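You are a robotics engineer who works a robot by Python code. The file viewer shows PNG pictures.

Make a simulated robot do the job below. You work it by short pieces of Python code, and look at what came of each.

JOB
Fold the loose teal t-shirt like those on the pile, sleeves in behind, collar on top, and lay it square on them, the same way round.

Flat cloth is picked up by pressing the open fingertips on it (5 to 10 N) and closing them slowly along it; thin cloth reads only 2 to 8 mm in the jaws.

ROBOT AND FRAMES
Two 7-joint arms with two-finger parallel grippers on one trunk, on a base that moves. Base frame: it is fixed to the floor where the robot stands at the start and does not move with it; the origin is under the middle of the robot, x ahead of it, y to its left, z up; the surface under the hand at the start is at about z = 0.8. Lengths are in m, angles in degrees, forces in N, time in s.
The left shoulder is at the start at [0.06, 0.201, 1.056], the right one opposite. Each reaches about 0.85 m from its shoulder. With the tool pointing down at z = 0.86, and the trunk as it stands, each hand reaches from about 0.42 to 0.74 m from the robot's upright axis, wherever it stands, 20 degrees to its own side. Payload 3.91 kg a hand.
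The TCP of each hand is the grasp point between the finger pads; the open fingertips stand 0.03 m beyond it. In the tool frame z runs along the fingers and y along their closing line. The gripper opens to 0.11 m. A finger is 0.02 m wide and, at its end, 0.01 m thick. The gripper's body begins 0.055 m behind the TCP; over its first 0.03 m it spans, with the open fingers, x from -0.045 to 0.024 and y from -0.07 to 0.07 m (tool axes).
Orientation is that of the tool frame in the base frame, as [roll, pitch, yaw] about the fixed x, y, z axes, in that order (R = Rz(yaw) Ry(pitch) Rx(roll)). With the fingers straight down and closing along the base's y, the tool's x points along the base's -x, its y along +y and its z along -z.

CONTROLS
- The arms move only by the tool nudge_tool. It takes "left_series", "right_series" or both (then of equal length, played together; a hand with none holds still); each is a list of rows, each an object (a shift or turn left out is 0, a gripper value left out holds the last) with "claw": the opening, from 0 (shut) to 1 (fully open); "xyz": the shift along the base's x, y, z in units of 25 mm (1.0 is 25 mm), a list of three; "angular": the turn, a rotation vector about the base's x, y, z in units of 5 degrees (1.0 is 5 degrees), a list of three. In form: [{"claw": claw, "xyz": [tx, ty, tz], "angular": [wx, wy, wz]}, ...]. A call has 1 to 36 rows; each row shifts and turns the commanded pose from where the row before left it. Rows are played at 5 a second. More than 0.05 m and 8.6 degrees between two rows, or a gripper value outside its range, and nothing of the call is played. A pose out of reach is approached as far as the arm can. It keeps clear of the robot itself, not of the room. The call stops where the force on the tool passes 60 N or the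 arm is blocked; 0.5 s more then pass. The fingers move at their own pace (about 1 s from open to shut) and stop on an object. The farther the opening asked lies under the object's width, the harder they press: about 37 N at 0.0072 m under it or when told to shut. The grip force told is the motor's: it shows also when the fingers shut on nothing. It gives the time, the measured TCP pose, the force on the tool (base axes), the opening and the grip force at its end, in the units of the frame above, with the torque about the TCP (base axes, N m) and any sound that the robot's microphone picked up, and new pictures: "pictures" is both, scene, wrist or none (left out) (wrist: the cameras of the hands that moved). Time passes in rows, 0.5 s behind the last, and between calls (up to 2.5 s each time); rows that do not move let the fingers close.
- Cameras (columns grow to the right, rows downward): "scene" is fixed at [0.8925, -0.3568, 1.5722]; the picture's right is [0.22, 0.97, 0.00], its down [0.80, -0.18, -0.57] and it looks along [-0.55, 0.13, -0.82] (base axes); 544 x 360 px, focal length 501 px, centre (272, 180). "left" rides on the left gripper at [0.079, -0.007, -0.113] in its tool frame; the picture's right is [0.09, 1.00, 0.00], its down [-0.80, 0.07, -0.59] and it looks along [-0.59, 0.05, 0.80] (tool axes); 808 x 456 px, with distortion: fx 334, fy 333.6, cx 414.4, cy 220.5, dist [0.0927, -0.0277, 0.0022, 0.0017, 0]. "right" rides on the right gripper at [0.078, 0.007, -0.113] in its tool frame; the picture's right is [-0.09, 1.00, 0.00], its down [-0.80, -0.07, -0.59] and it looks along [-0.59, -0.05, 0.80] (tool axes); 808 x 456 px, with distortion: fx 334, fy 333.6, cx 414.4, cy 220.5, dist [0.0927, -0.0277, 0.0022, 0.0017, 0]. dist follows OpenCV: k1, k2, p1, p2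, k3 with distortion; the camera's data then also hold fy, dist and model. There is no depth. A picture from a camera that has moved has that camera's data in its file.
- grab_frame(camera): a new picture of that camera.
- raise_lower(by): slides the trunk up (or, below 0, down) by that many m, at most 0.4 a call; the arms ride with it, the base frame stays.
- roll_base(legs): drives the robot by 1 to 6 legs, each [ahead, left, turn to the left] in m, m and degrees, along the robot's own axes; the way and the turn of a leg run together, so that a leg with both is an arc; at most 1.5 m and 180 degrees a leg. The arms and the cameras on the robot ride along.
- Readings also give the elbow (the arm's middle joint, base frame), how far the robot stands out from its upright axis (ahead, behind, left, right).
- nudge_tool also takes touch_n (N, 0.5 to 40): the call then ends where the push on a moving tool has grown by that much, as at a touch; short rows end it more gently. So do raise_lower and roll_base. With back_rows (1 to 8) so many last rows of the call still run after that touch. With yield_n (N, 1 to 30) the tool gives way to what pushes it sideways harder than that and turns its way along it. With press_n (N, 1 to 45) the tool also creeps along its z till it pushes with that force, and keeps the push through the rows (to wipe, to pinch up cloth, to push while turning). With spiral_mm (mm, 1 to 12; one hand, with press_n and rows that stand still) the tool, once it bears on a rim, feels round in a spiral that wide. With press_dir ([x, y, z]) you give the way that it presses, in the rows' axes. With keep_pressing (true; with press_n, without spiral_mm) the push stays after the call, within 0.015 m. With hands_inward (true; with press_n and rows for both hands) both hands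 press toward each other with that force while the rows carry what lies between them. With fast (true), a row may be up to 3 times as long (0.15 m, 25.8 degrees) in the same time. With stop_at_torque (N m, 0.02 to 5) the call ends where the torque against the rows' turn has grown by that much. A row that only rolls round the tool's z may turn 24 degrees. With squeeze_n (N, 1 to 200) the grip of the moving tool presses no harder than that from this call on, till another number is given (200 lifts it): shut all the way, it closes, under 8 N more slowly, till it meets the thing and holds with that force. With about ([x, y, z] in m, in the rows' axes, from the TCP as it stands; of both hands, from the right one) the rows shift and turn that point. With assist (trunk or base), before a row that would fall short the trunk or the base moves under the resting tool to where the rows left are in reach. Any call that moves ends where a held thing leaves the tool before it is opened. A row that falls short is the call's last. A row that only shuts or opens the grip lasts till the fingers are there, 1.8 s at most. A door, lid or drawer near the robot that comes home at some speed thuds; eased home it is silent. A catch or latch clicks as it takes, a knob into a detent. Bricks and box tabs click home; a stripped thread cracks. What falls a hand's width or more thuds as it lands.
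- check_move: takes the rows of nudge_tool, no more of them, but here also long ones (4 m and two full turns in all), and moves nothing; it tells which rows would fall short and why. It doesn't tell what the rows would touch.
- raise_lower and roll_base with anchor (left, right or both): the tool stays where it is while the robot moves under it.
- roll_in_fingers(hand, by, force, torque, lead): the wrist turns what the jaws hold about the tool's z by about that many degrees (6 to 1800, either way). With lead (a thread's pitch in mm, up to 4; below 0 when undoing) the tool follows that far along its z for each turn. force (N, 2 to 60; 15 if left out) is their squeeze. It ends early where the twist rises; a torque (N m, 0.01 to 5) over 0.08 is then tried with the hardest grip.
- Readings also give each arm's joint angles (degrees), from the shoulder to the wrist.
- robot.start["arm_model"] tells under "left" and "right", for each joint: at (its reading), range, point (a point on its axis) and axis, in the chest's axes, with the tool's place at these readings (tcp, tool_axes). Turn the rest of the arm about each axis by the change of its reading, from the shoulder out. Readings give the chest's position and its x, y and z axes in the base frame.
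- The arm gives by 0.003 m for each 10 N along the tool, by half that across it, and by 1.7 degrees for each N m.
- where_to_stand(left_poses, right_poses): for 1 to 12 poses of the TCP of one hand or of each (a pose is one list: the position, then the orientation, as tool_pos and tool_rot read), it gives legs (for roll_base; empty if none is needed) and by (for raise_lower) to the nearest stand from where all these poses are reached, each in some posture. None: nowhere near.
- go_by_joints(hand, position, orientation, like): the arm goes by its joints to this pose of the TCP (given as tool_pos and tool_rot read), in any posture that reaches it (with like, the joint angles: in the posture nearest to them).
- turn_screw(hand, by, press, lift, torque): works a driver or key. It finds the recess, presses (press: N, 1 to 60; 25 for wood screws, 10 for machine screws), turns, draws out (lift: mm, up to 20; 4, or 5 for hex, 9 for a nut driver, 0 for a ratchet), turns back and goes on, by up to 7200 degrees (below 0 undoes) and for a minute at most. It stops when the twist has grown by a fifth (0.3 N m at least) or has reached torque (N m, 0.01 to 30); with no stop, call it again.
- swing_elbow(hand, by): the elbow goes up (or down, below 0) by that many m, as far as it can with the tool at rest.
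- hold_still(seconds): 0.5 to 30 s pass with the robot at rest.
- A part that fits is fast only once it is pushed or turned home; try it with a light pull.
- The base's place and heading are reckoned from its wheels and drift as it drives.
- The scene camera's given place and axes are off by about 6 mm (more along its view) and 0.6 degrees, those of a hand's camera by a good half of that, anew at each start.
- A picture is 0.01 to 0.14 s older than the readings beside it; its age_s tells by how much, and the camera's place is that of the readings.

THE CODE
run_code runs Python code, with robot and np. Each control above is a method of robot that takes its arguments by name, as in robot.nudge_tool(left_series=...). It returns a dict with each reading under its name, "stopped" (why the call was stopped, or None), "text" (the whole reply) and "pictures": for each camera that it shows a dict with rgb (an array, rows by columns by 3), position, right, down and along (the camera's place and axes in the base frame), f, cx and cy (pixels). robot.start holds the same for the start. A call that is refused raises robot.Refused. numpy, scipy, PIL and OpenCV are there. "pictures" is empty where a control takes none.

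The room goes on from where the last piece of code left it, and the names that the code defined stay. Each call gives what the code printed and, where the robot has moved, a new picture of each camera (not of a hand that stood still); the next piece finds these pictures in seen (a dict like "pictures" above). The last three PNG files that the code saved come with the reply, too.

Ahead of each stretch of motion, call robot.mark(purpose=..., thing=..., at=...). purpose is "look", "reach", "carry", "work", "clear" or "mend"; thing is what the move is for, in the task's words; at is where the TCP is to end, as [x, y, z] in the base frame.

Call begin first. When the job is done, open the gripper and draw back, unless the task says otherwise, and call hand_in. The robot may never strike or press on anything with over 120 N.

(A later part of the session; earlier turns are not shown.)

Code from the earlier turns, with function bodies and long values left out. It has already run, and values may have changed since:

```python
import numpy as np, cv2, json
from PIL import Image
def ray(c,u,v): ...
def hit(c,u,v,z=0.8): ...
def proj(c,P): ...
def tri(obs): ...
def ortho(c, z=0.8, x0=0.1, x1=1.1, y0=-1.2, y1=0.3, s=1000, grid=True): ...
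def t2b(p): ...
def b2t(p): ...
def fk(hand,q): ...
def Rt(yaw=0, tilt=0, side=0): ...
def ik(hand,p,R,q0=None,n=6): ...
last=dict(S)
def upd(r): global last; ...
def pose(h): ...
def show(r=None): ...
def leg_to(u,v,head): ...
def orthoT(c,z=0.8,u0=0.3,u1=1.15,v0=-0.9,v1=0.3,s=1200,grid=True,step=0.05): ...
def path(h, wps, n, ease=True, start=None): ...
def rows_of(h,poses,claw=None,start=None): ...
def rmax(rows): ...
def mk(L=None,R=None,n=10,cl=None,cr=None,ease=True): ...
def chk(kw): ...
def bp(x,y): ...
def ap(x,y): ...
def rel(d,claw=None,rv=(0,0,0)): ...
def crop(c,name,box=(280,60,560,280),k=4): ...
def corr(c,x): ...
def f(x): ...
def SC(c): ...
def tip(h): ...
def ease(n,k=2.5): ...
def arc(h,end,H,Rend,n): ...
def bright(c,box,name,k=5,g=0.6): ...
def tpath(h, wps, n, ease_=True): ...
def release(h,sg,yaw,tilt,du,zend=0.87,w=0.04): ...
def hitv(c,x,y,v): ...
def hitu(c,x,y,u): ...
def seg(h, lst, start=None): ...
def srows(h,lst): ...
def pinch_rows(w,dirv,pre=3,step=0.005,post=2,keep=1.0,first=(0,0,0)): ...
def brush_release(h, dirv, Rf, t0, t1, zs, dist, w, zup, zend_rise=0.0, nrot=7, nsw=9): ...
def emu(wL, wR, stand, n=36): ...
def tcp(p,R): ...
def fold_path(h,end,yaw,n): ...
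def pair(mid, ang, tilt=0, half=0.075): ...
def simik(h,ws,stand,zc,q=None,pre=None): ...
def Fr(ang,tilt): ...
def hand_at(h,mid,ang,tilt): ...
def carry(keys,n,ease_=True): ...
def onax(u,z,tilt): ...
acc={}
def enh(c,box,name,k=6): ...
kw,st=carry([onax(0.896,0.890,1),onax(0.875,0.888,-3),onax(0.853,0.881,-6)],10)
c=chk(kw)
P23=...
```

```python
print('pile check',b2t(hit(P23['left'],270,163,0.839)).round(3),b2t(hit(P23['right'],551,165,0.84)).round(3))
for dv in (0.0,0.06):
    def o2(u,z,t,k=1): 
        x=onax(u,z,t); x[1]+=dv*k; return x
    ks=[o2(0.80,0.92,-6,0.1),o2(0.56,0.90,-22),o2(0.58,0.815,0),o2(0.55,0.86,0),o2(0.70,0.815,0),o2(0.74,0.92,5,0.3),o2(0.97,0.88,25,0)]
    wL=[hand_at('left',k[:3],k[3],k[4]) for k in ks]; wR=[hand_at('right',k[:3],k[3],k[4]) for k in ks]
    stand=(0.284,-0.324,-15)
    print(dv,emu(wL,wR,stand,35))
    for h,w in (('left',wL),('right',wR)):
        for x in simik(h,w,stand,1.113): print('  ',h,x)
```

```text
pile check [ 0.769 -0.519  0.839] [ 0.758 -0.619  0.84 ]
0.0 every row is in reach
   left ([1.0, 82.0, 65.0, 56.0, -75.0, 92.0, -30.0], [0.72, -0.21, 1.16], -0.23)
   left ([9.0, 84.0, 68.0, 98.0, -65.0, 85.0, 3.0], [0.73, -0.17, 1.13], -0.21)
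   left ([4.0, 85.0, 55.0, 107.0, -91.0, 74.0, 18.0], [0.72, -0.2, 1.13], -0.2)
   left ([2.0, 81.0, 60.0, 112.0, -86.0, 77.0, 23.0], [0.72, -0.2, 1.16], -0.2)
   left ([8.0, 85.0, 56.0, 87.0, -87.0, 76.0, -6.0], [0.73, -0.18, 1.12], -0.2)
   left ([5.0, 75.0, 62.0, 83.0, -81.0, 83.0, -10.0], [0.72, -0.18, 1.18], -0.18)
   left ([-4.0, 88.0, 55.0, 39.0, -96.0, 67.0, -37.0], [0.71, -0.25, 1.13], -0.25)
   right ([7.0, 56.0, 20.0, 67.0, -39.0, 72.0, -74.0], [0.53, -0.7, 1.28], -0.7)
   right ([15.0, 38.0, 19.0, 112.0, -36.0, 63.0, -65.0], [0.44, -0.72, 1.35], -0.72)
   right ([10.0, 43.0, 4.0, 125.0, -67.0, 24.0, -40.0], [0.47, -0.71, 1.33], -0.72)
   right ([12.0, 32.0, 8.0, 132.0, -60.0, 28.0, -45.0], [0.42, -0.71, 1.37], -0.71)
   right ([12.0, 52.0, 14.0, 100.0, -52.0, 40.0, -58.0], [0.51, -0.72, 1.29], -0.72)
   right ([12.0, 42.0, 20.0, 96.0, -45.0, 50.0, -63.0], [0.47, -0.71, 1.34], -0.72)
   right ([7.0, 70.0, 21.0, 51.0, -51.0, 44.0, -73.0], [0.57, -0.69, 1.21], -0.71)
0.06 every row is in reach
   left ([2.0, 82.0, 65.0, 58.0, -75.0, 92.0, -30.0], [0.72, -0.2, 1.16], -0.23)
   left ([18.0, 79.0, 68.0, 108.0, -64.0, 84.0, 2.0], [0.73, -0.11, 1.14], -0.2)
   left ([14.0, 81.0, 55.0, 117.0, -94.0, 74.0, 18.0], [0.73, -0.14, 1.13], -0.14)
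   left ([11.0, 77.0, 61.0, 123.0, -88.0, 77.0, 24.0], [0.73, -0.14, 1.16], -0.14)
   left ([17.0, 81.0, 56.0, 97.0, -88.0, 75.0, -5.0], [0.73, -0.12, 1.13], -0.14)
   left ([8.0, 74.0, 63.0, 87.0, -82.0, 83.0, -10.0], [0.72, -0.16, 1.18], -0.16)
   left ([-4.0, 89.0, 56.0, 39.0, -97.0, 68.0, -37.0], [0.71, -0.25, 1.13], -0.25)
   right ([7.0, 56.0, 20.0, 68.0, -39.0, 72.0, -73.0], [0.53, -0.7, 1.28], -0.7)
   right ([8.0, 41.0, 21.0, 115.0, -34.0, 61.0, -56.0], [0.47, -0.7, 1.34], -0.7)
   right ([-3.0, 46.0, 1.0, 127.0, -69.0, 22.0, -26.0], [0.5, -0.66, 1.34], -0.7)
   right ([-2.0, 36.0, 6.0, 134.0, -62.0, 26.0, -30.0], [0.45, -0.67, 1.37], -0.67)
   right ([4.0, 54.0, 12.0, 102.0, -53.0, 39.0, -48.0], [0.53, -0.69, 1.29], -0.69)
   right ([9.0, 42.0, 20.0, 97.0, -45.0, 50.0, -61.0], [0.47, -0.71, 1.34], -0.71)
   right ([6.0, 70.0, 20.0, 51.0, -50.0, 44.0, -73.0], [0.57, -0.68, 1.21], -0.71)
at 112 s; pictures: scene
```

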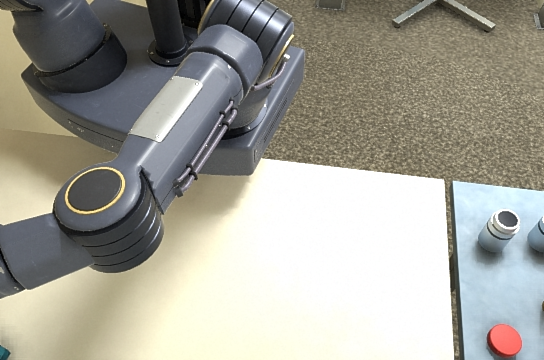

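```python
DV=0.03
def o2(u,z,t,k=1):
    x=onax(u,z,t); x[1]+=DV*k; return x
kw,st=carry([o2(0.83,0.912,-6,0),o2(0.70,0.918,-12,0.4),o2(0.60,0.905,-19,0.9),o2(0.553,0.895,-22)],20)
c=chk(kw)
if 'every row' in c['text']:
    robot.mark(purpose='mend',thing='folded t-shirt, set on the table to unroll its hem',at=list(t2b([0.585,-0.44,0.845])))
    r=upd(robot.nudge_tool(**kw,pictures='both')); show(); state=st; print(last['stands out'])
    P24=r['pictures']
    bright(P24['left'],(180,20,808,280),'a.png',3,0.7);bright(P24['right'],(30,20,660,280),'b.png',3,0.6)
```

```text
{'left_series': (np.float64(0.019), np.float64(1.3)), 'right_series': (np.float64(0.019), np.float64(1.3))}
every row is in reach
t 116.9 stopped None base [ 0.284 -0.324] -35.0 chest z 1.1138
left [ 0.5745 -0.4365  0.9208] zdir [-0.39  0.04 -0.92] ydir [ 0.91 -0.13 -0.39] F [ 0.6 -0.1 -0.8] open 0.0072 grip 17.4 q [14.2, 81.9, 67.6, 106.8, -65.5, 82.9, 5.7] elbow [ 0.74 -0.14  1.13]
right [ 0.5524 -0.5886  0.9221] zdir [-0.38  0.05 -0.92] ydir [-0.92  0.12  0.38] F [-0.1  0.1  0. ] open 0.0064 grip 27.8 q [11.8, 38.9, 20.4, 117.3, -36.8, 59.4, -57.6] elbow [ 0.46 -0.72  1.35]
[0.46, 0.29, 0.35, 0.41]
at 117 s; pictures: scene, right, left, a.png, b.png
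```

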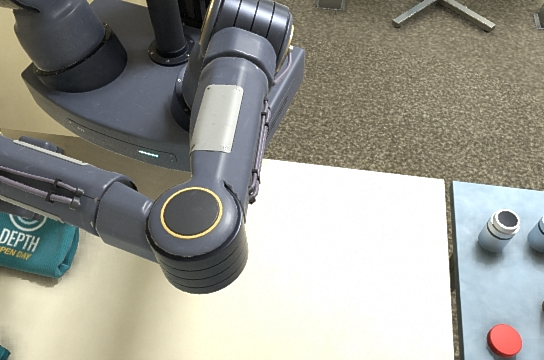

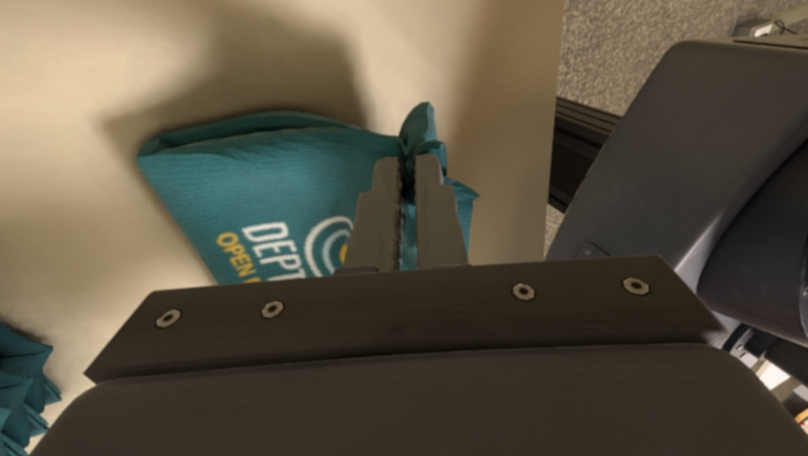

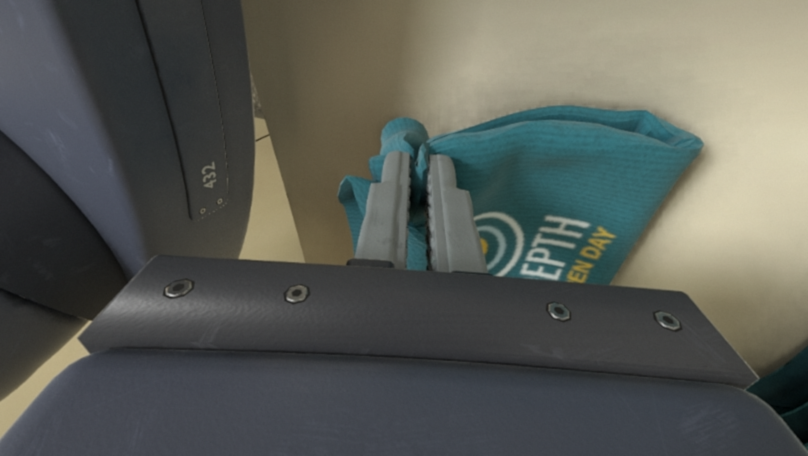

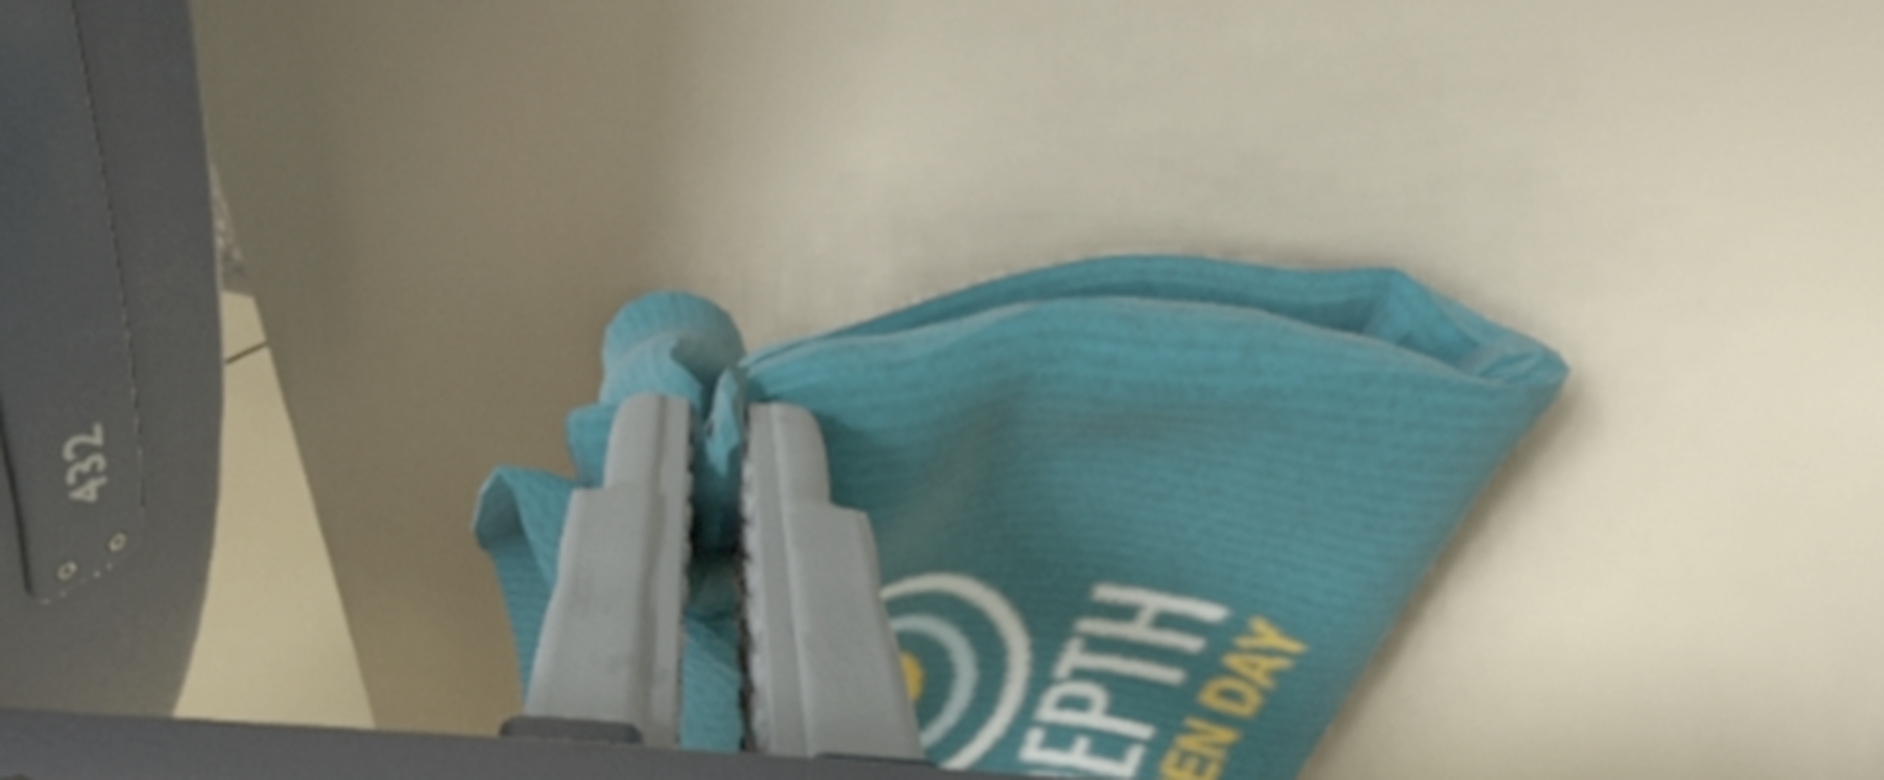

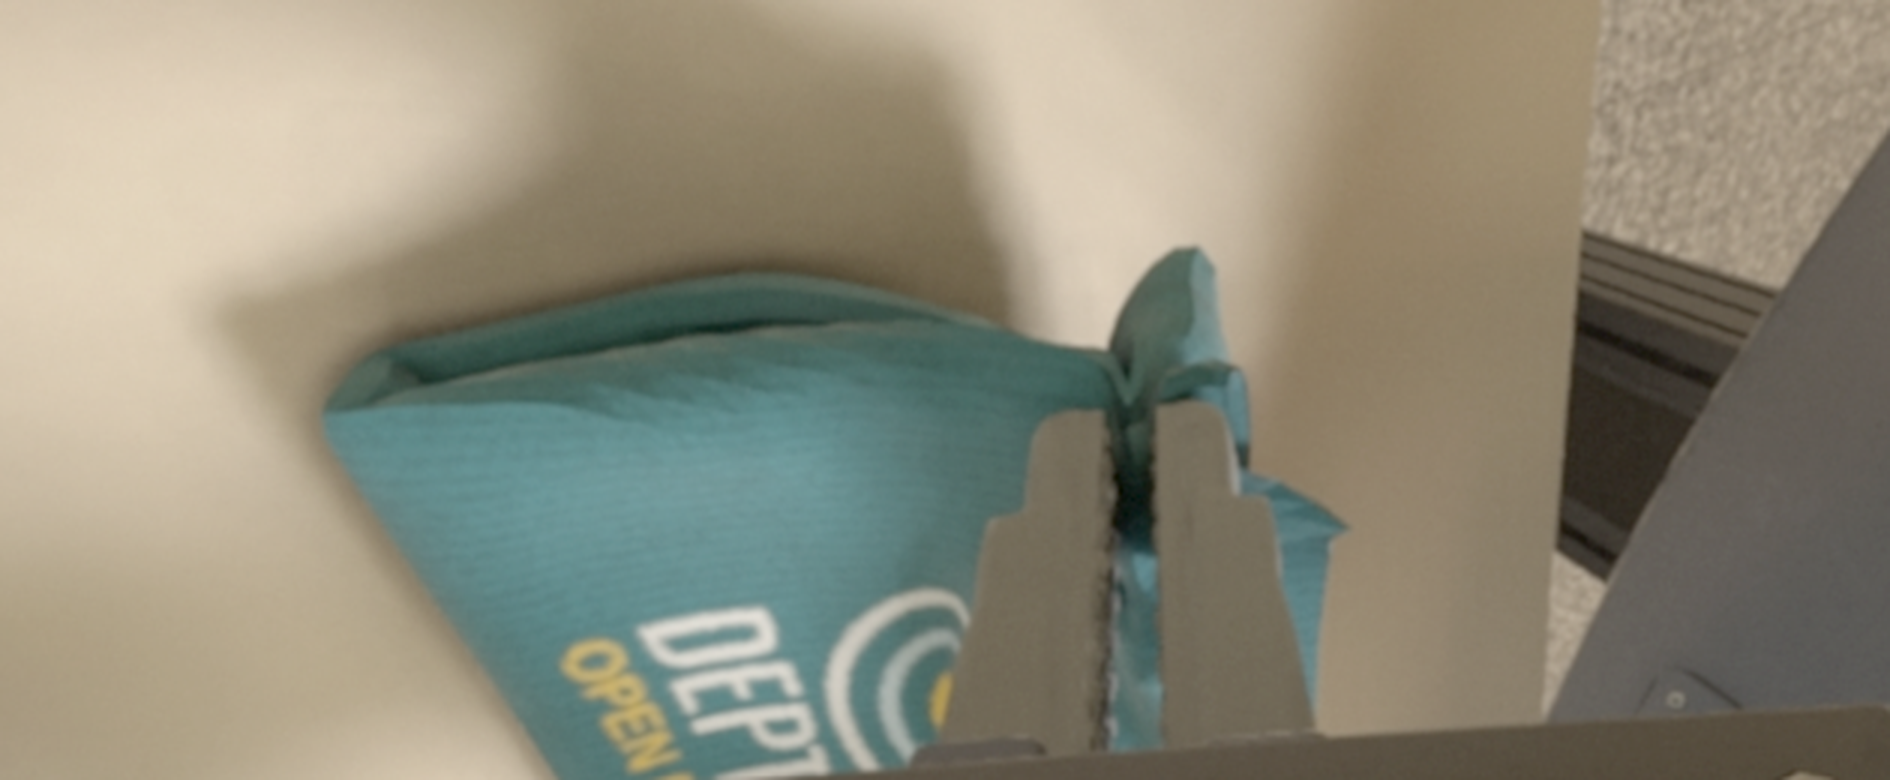

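```python
print('far end',b2t(hit(P24['left'],703,144,0.83)).round(3),b2t(hit(P24['right'],138,157,0.83)).round(3))
kw,st=carry([o2(0.556,0.868,-22),o2(0.568,0.842,-18),o2(0.58,0.826,-8)],11)
c=chk(kw)
if 'every row' in c['text']:
    r=upd(robot.nudge_tool(**kw,pictures='both')); show(); state=st; print(last['stands out'])
    P25=r['pictures']
    bright(P25['left'],(180,20,808,280),'a.png',3,0.7);bright(P25['right'],(30,20,660,280),'b.png',3,0.6)
```

```text
far end [ 0.685 -0.43   0.83 ] [ 0.658 -0.617  0.83 ]
{'left_series': (np.float64(0.011), np.float64(2.9)), 'right_series': (np.float64(0.011), np.float64(2.9))}
every row is in reach
t 122.5 stopped None base [ 0.284 -0.324] -35.0 chest z 1.1138
left [ 0.5955 -0.4394  0.8567] zdir [-0.15  0.01 -0.99] ydir [ 0.98 -0.14 -0.15] F [-0.8 -0.2  3.5] open 0.0072 grip 17.6 q [12.6, 83.3, 58.2, 110.4, -84.1, 75.1, 11.3] elbow [ 0.74 -0.16  1.13]
right [ 0.5718 -0.5893  0.8582] zdir [-0.14  0.03 -0.99] ydir [-0.98  0.13  0.15] F [-2.   1.1  7. ] open 0.0064 grip 28.1 q [9.5, 44.5, 12.7, 122.1, -54.6, 36.8, -44.7] elbow [ 0.49 -0.72  1.33]
[0.44, 0.29, 0.35, 0.39]
at 123 s; pictures: scene, right, left, a.png, b.png
```

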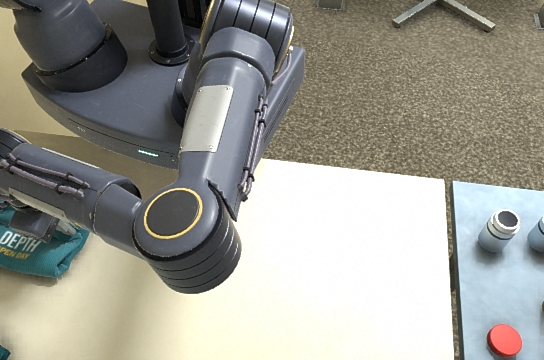

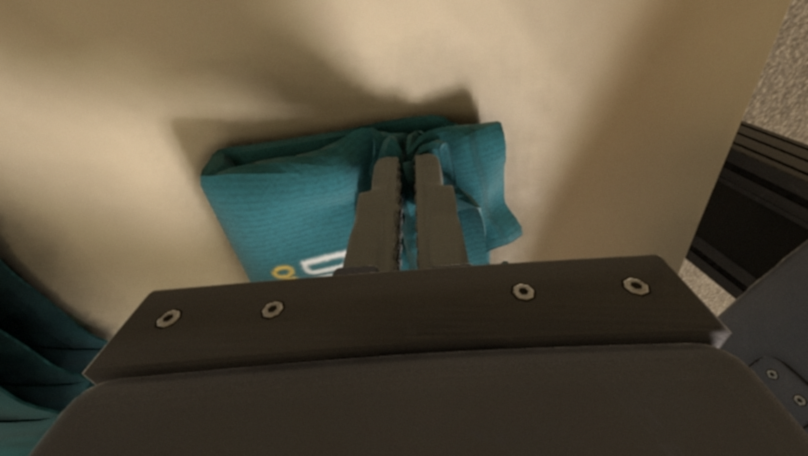

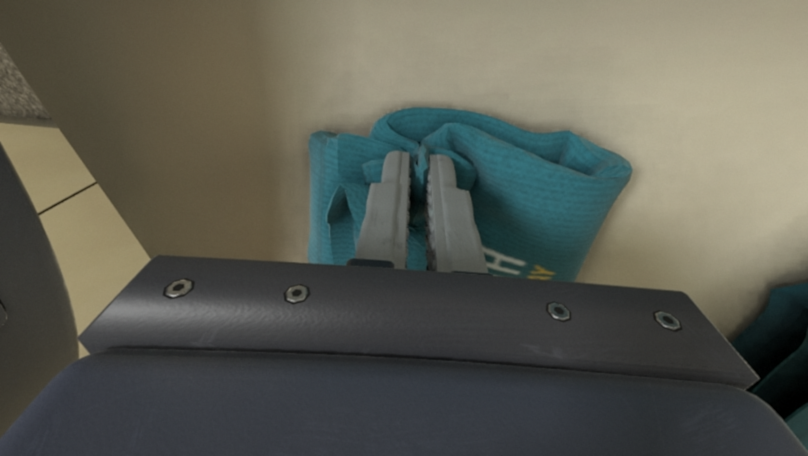

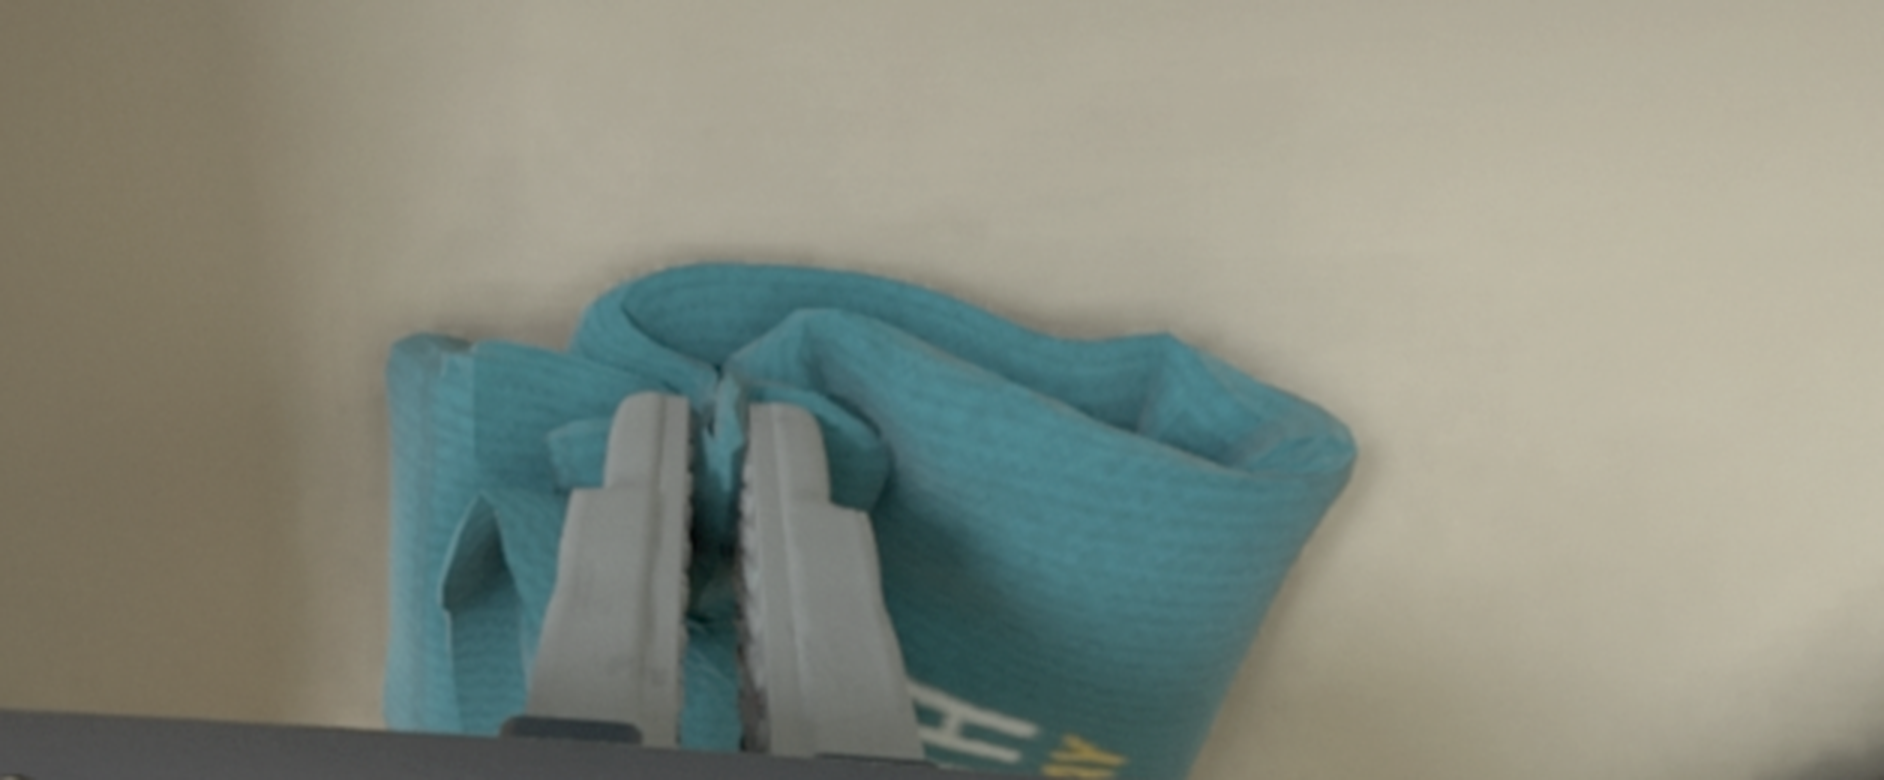

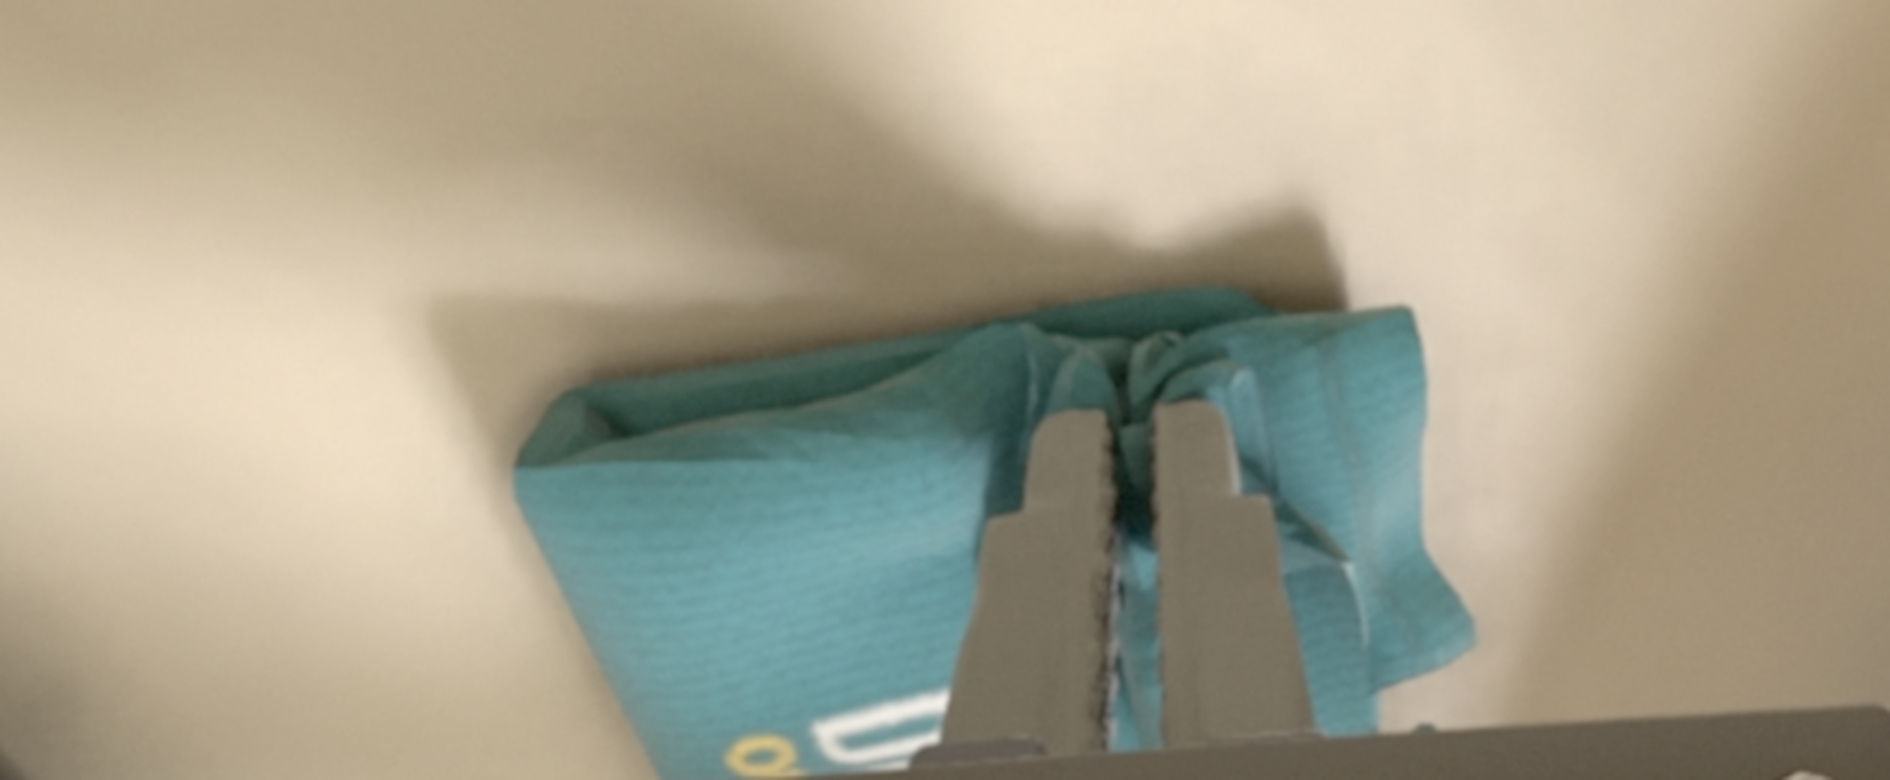

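```python
print('far end',b2t(hit(P25['left'],632,170,0.828)).round(3),b2t(hit(P25['right'],201,177,0.828)).round(3))
kw,st=carry([o2(0.572,0.833,-9),o2(0.548,0.829,-12),o2(0.529,0.819,-12)],10)
c=chk(kw)
if 'every row' in c['text']:
    r=upd(robot.nudge_tool(**kw,pictures='both')); show(); state=st; print(last['stands out'])
    P26=r['pictures']
    bright(P26['left'],(180,20,808,280),'a.png',3,0.7);bright(P26['right'],(30,20,660,280),'b.png',3,0.6)
```

```text
far end [ 0.684 -0.434  0.828] [ 0.656 -0.615  0.828]
{'left_series': (np.float64(0.007), np.float64(1.1)), 'right_series': (np.float64(0.007), np.float64(1.1))}
every row is in reach
t 125.0 stopped None base [ 0.284 -0.324] -35.0 chest z 1.1129
left [ 0.5474 -0.4324  0.847 ] zdir [-0.21  0.03 -0.98] ydir [ 0.97 -0.13 -0.21] F [ 0.8 -0.9  1. ] open 0.0072 grip 17.6 q [11.0, 85.8, 56.9, 114.9, -83.7, 73.5, 17.8] elbow [ 0.74 -0.17  1.11]
right [ 0.5242 -0.5842  0.8479] zdir [-0.2   0.02 -0.98] ydir [-0.97  0.13  0.2 ] F [1.1 0.9 3.5] open 0.0061 grip 27.1 q [8.1, 44.6, 9.0, 128.9, -58.4, 33.3, -39.9] elbow [ 0.49 -0.71  1.33]
[0.45, 0.29, 0.34, 0.38]
at 125 s; pictures: scene, right, left, a.png, b.png
```

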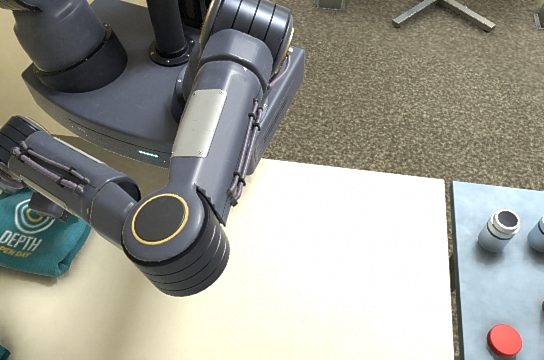

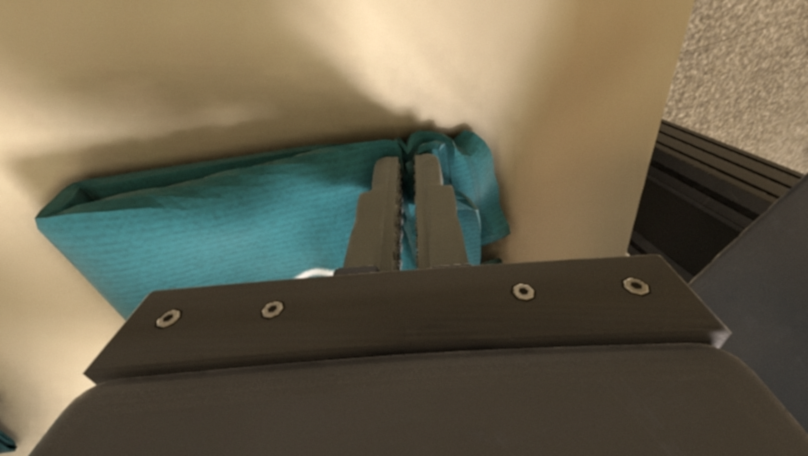

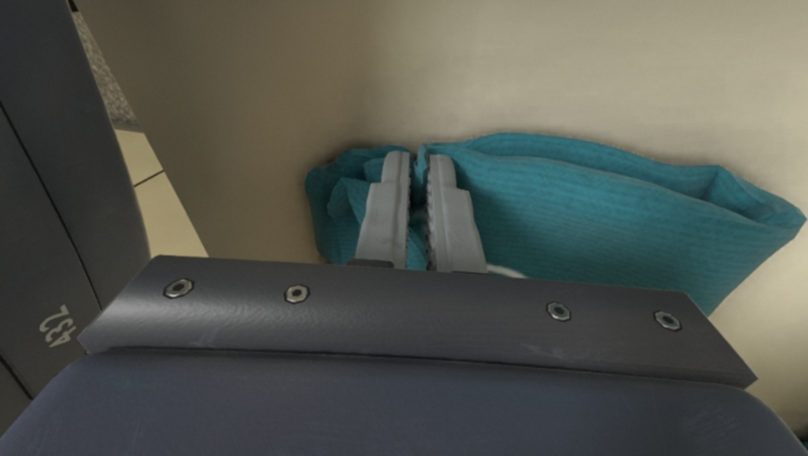

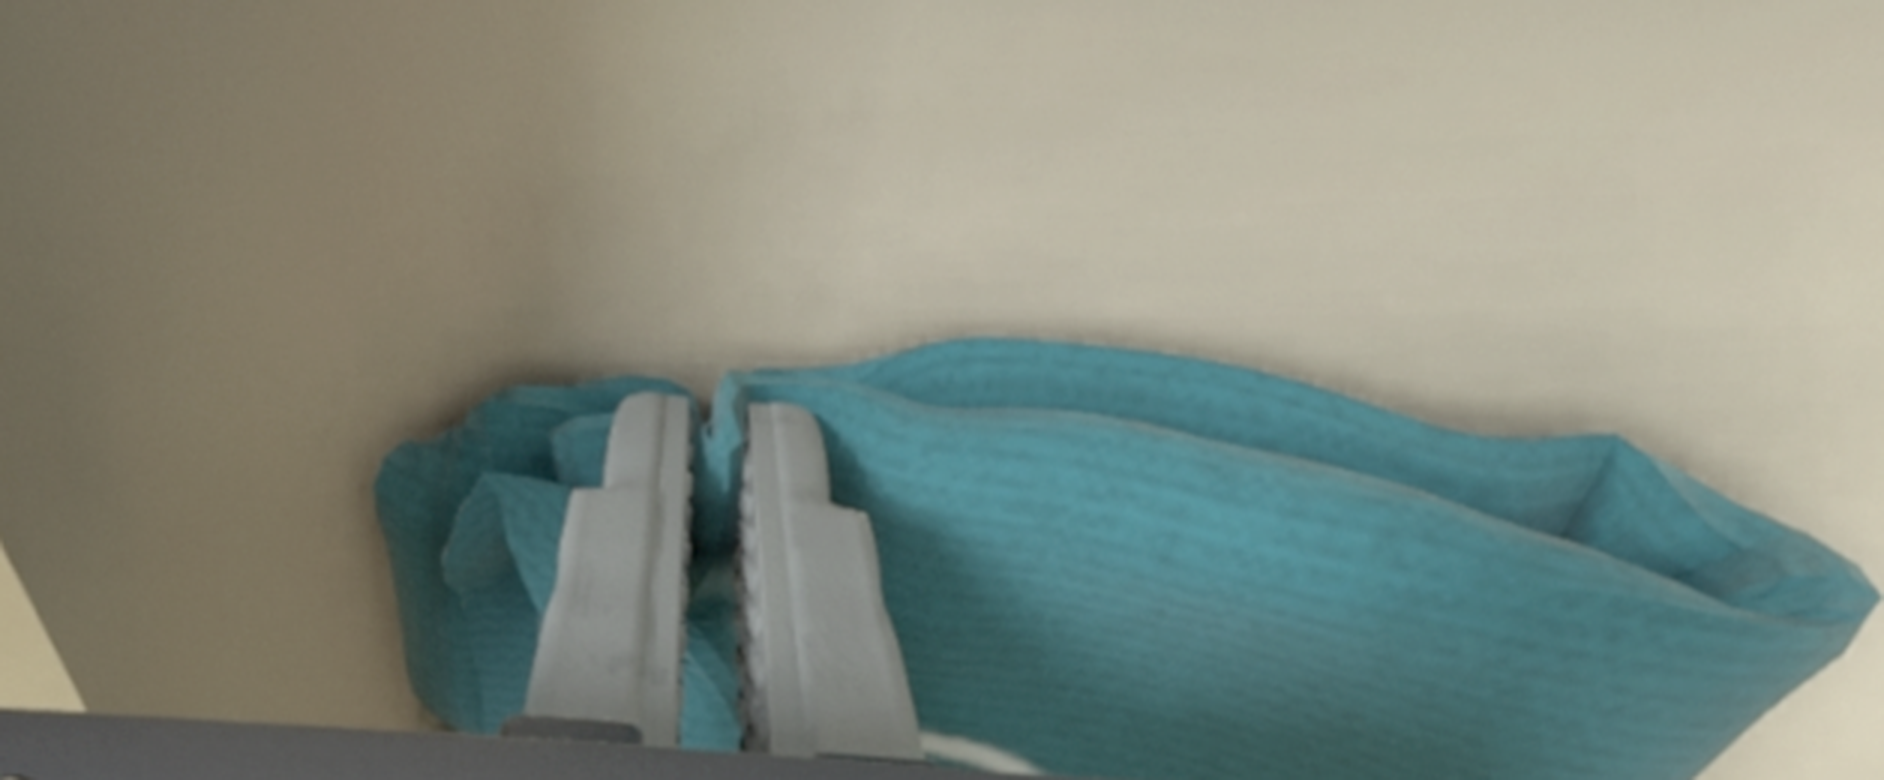

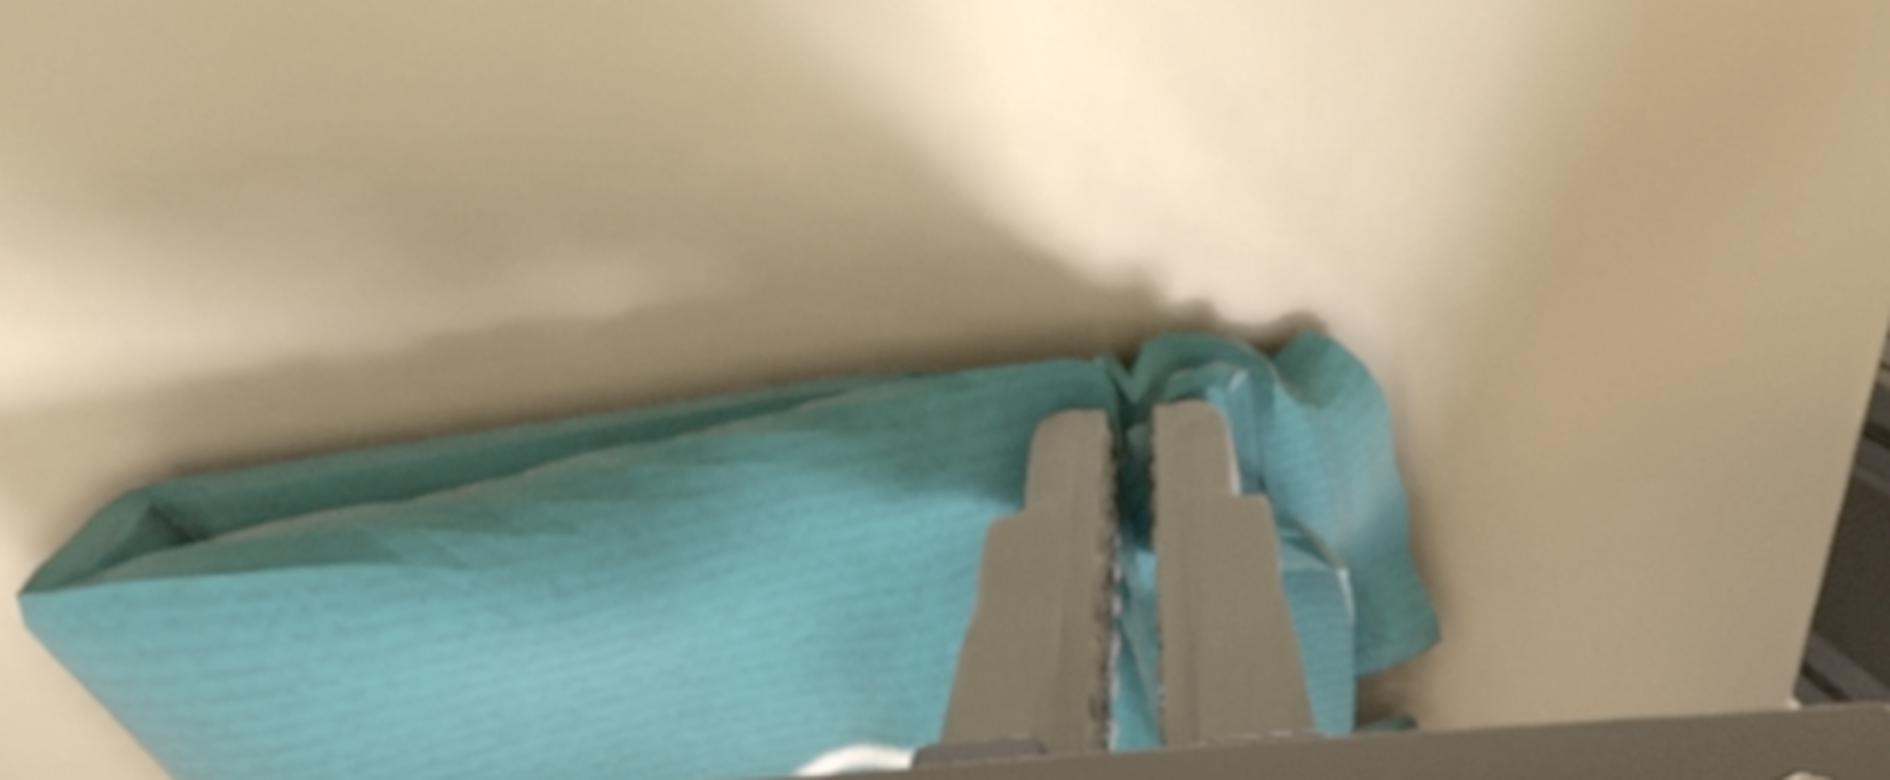

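```python
def spread(h,mid0,seq):
    out=[];cl=[]
    for du,z,t,w in seq:
        k=o2(mid0+du,z,t); out.append(hand_at(h,k[:3],k[3],k[4])); cl.append(w)
    return rows_of(h,out,cl)
seq=[(0,0.8185,-9,0.012),(-0.002,0.817,-6,0.018),(-0.005,0.815,-3,0.024),(-0.008,0.8135,-2,0.030),(-0.011,0.8125,-1,0.036),(-0.014,0.812,-1,0.042),(-0.017,0.812,-1,0.048),(-0.019,0.812,-1,0.048),(-0.020,0.816,-2,0.048),
     (-0.019,0.835,-4,0.048),(-0.008,0.862,-5,0.048),(0.015,0.884,-4,0.048),(0.045,0.893,-2,0.048),(0.072,0.893,0,0.048),(0.088,0.890,0,0.048)]
kw={h+'_series':spread(h,0.529,seq) for h in ('left','right')}
c=chk(kw)
if 'every row' in c['text']:
    robot.mark(purpose='mend',thing='folded t-shirt, let go to take it by its fold',at=list(t2b([0.628,-0.444,0.92])))
    r=upd(robot.nudge_tool(**kw,pictures='both')); show(); print(last['stands out'])
    P27=r['pictures']
    orthoT(P27['left'],z=0.82,u0=0.42,u1=0.8,v0=-0.66,v1=-0.36,s=3000,step=0.02).save('a.png')
    orthoT(P27['right'],z=0.82,u0=0.42,u1=0.8,v0=-0.66,v1=-0.36,s=3000,step=0.02).save('b.png')
```

```text
{'left_series': (np.float64(0.032), np.float64(3.0)), 'right_series': (np.float64(0.032), np.float64(3.0))}
every row is in reach
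t 129.2 stopped None base [ 0.284 -0.324] -35.0 chest z 1.1139
left [ 0.6289 -0.4442  0.9191] zdir [-0.02 -0.01 -1.  ] ydir [ 0.99 -0.14 -0.01] F [ 0.1  0.1 -0.1] open 0.0481 grip 0.0 q [10.8, 75.7, 64.5, 110.2, -82.1, 80.8, 11.0] elbow [ 0.73 -0.15  1.17]
right [ 0.6065 -0.5962  0.9185] zdir [-0.  0. -1.] ydir [-0.99  0.13  0.  ] F [ 0.   0.2 -0.3] open 0.0481 grip 0.0 q [5.4, 33.6, 12.6, 122.0, -48.1, 37.4, -50.2] elbow [ 0.44 -0.7   1.37]
[0.45, 0.29, 0.35, 0.38]
at 129 s; pictures: scene, right, left, a.png, b.png
```

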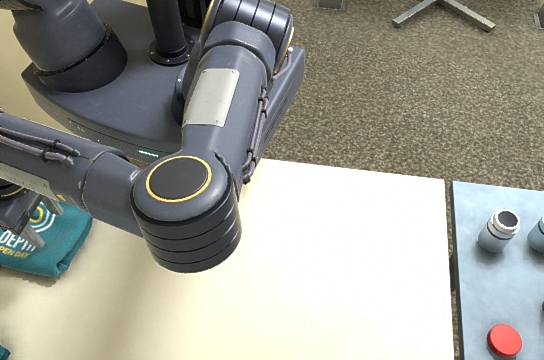

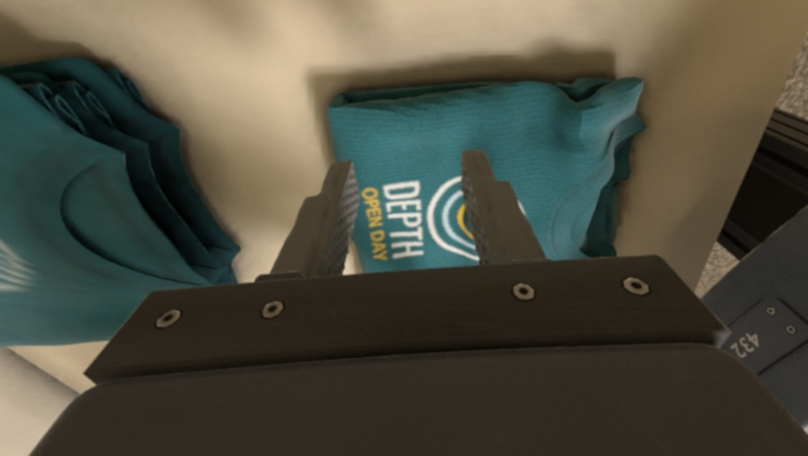

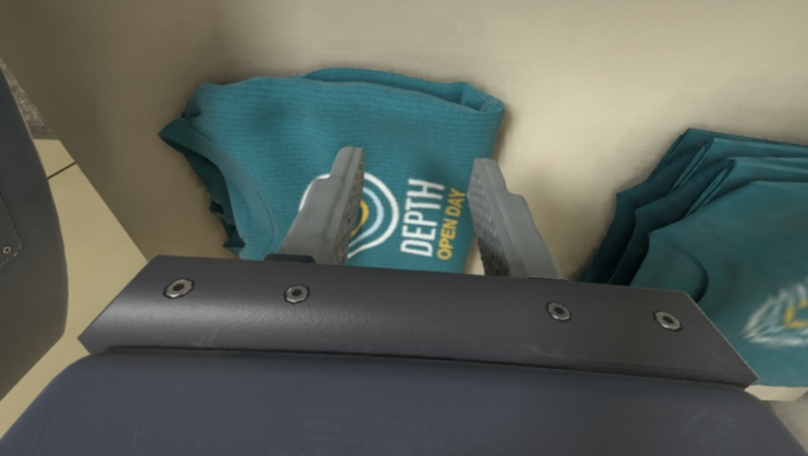

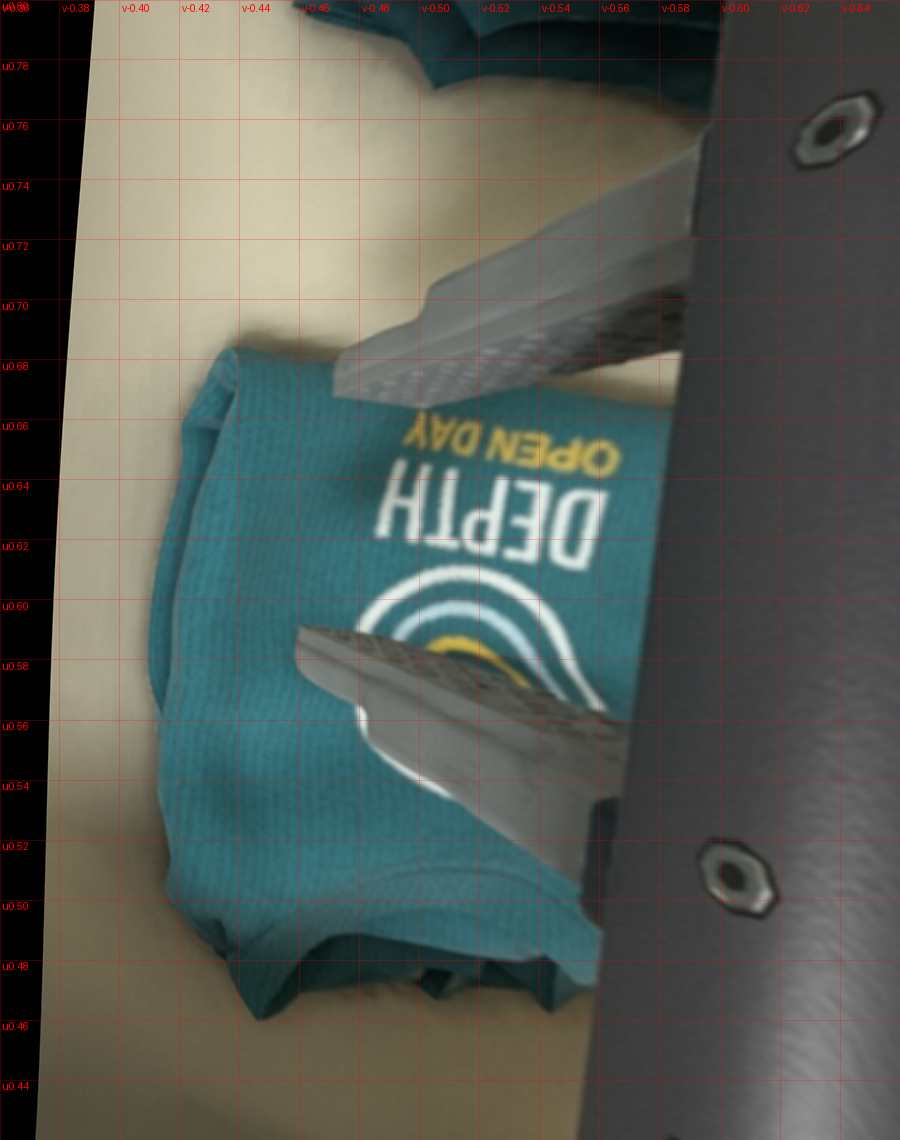

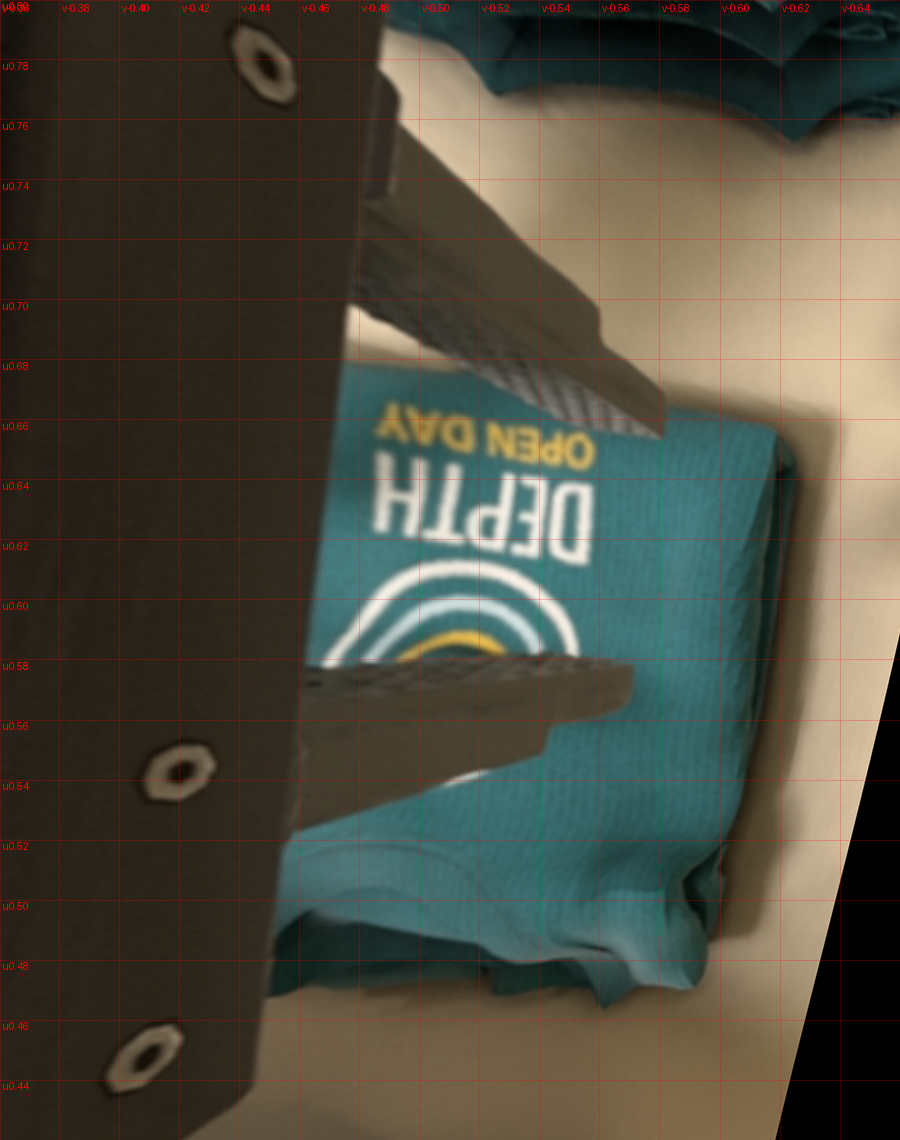

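```python
def avg(k,n=3):
    cs=[robot.grab_frame(camera=k)['pictures'][k] for i in range(n)]; c=dict(cs[0]); c['rgb']=np.mean([x['rgb'].astype(float) for x in cs],0).astype(np.uint8); return c
Lc,Rc=P27['left'],P27['right']
print(b2t(Lc['position']).round(3),b2t(Rc['position']).round(3))
bright(Lc,(140,50,380,280),'a.png',5,0.6);bright(Rc,(470,50,690,280),'b.png',5,0.6)
for n,a,b in [('D corner',(402,252),(418,181)),('H corner',(407,179),(423,253)),('O',(440,256),(375,188)),('ring top',(398,215),(428,218))]:
    P,e=tri([(Lc,*a),(Rc,*b)]); print(n,b2t(P).round(3),np.round(e,4))
```

```text
[ 0.636 -0.364  1.033] [ 0.589 -0.674  1.032]
D corner [ 0.612 -0.556  0.821] [0.0003 0.0003]
H corner [ 0.622 -0.486  0.82 ] [0.0013 0.0013]
O [ 0.644 -0.559  0.824] [0.0002 0.0002]
ring top [ 0.611 -0.519  0.818] [0.0005 0.0005]
at 129 s; pictures: a.png, b.png
```

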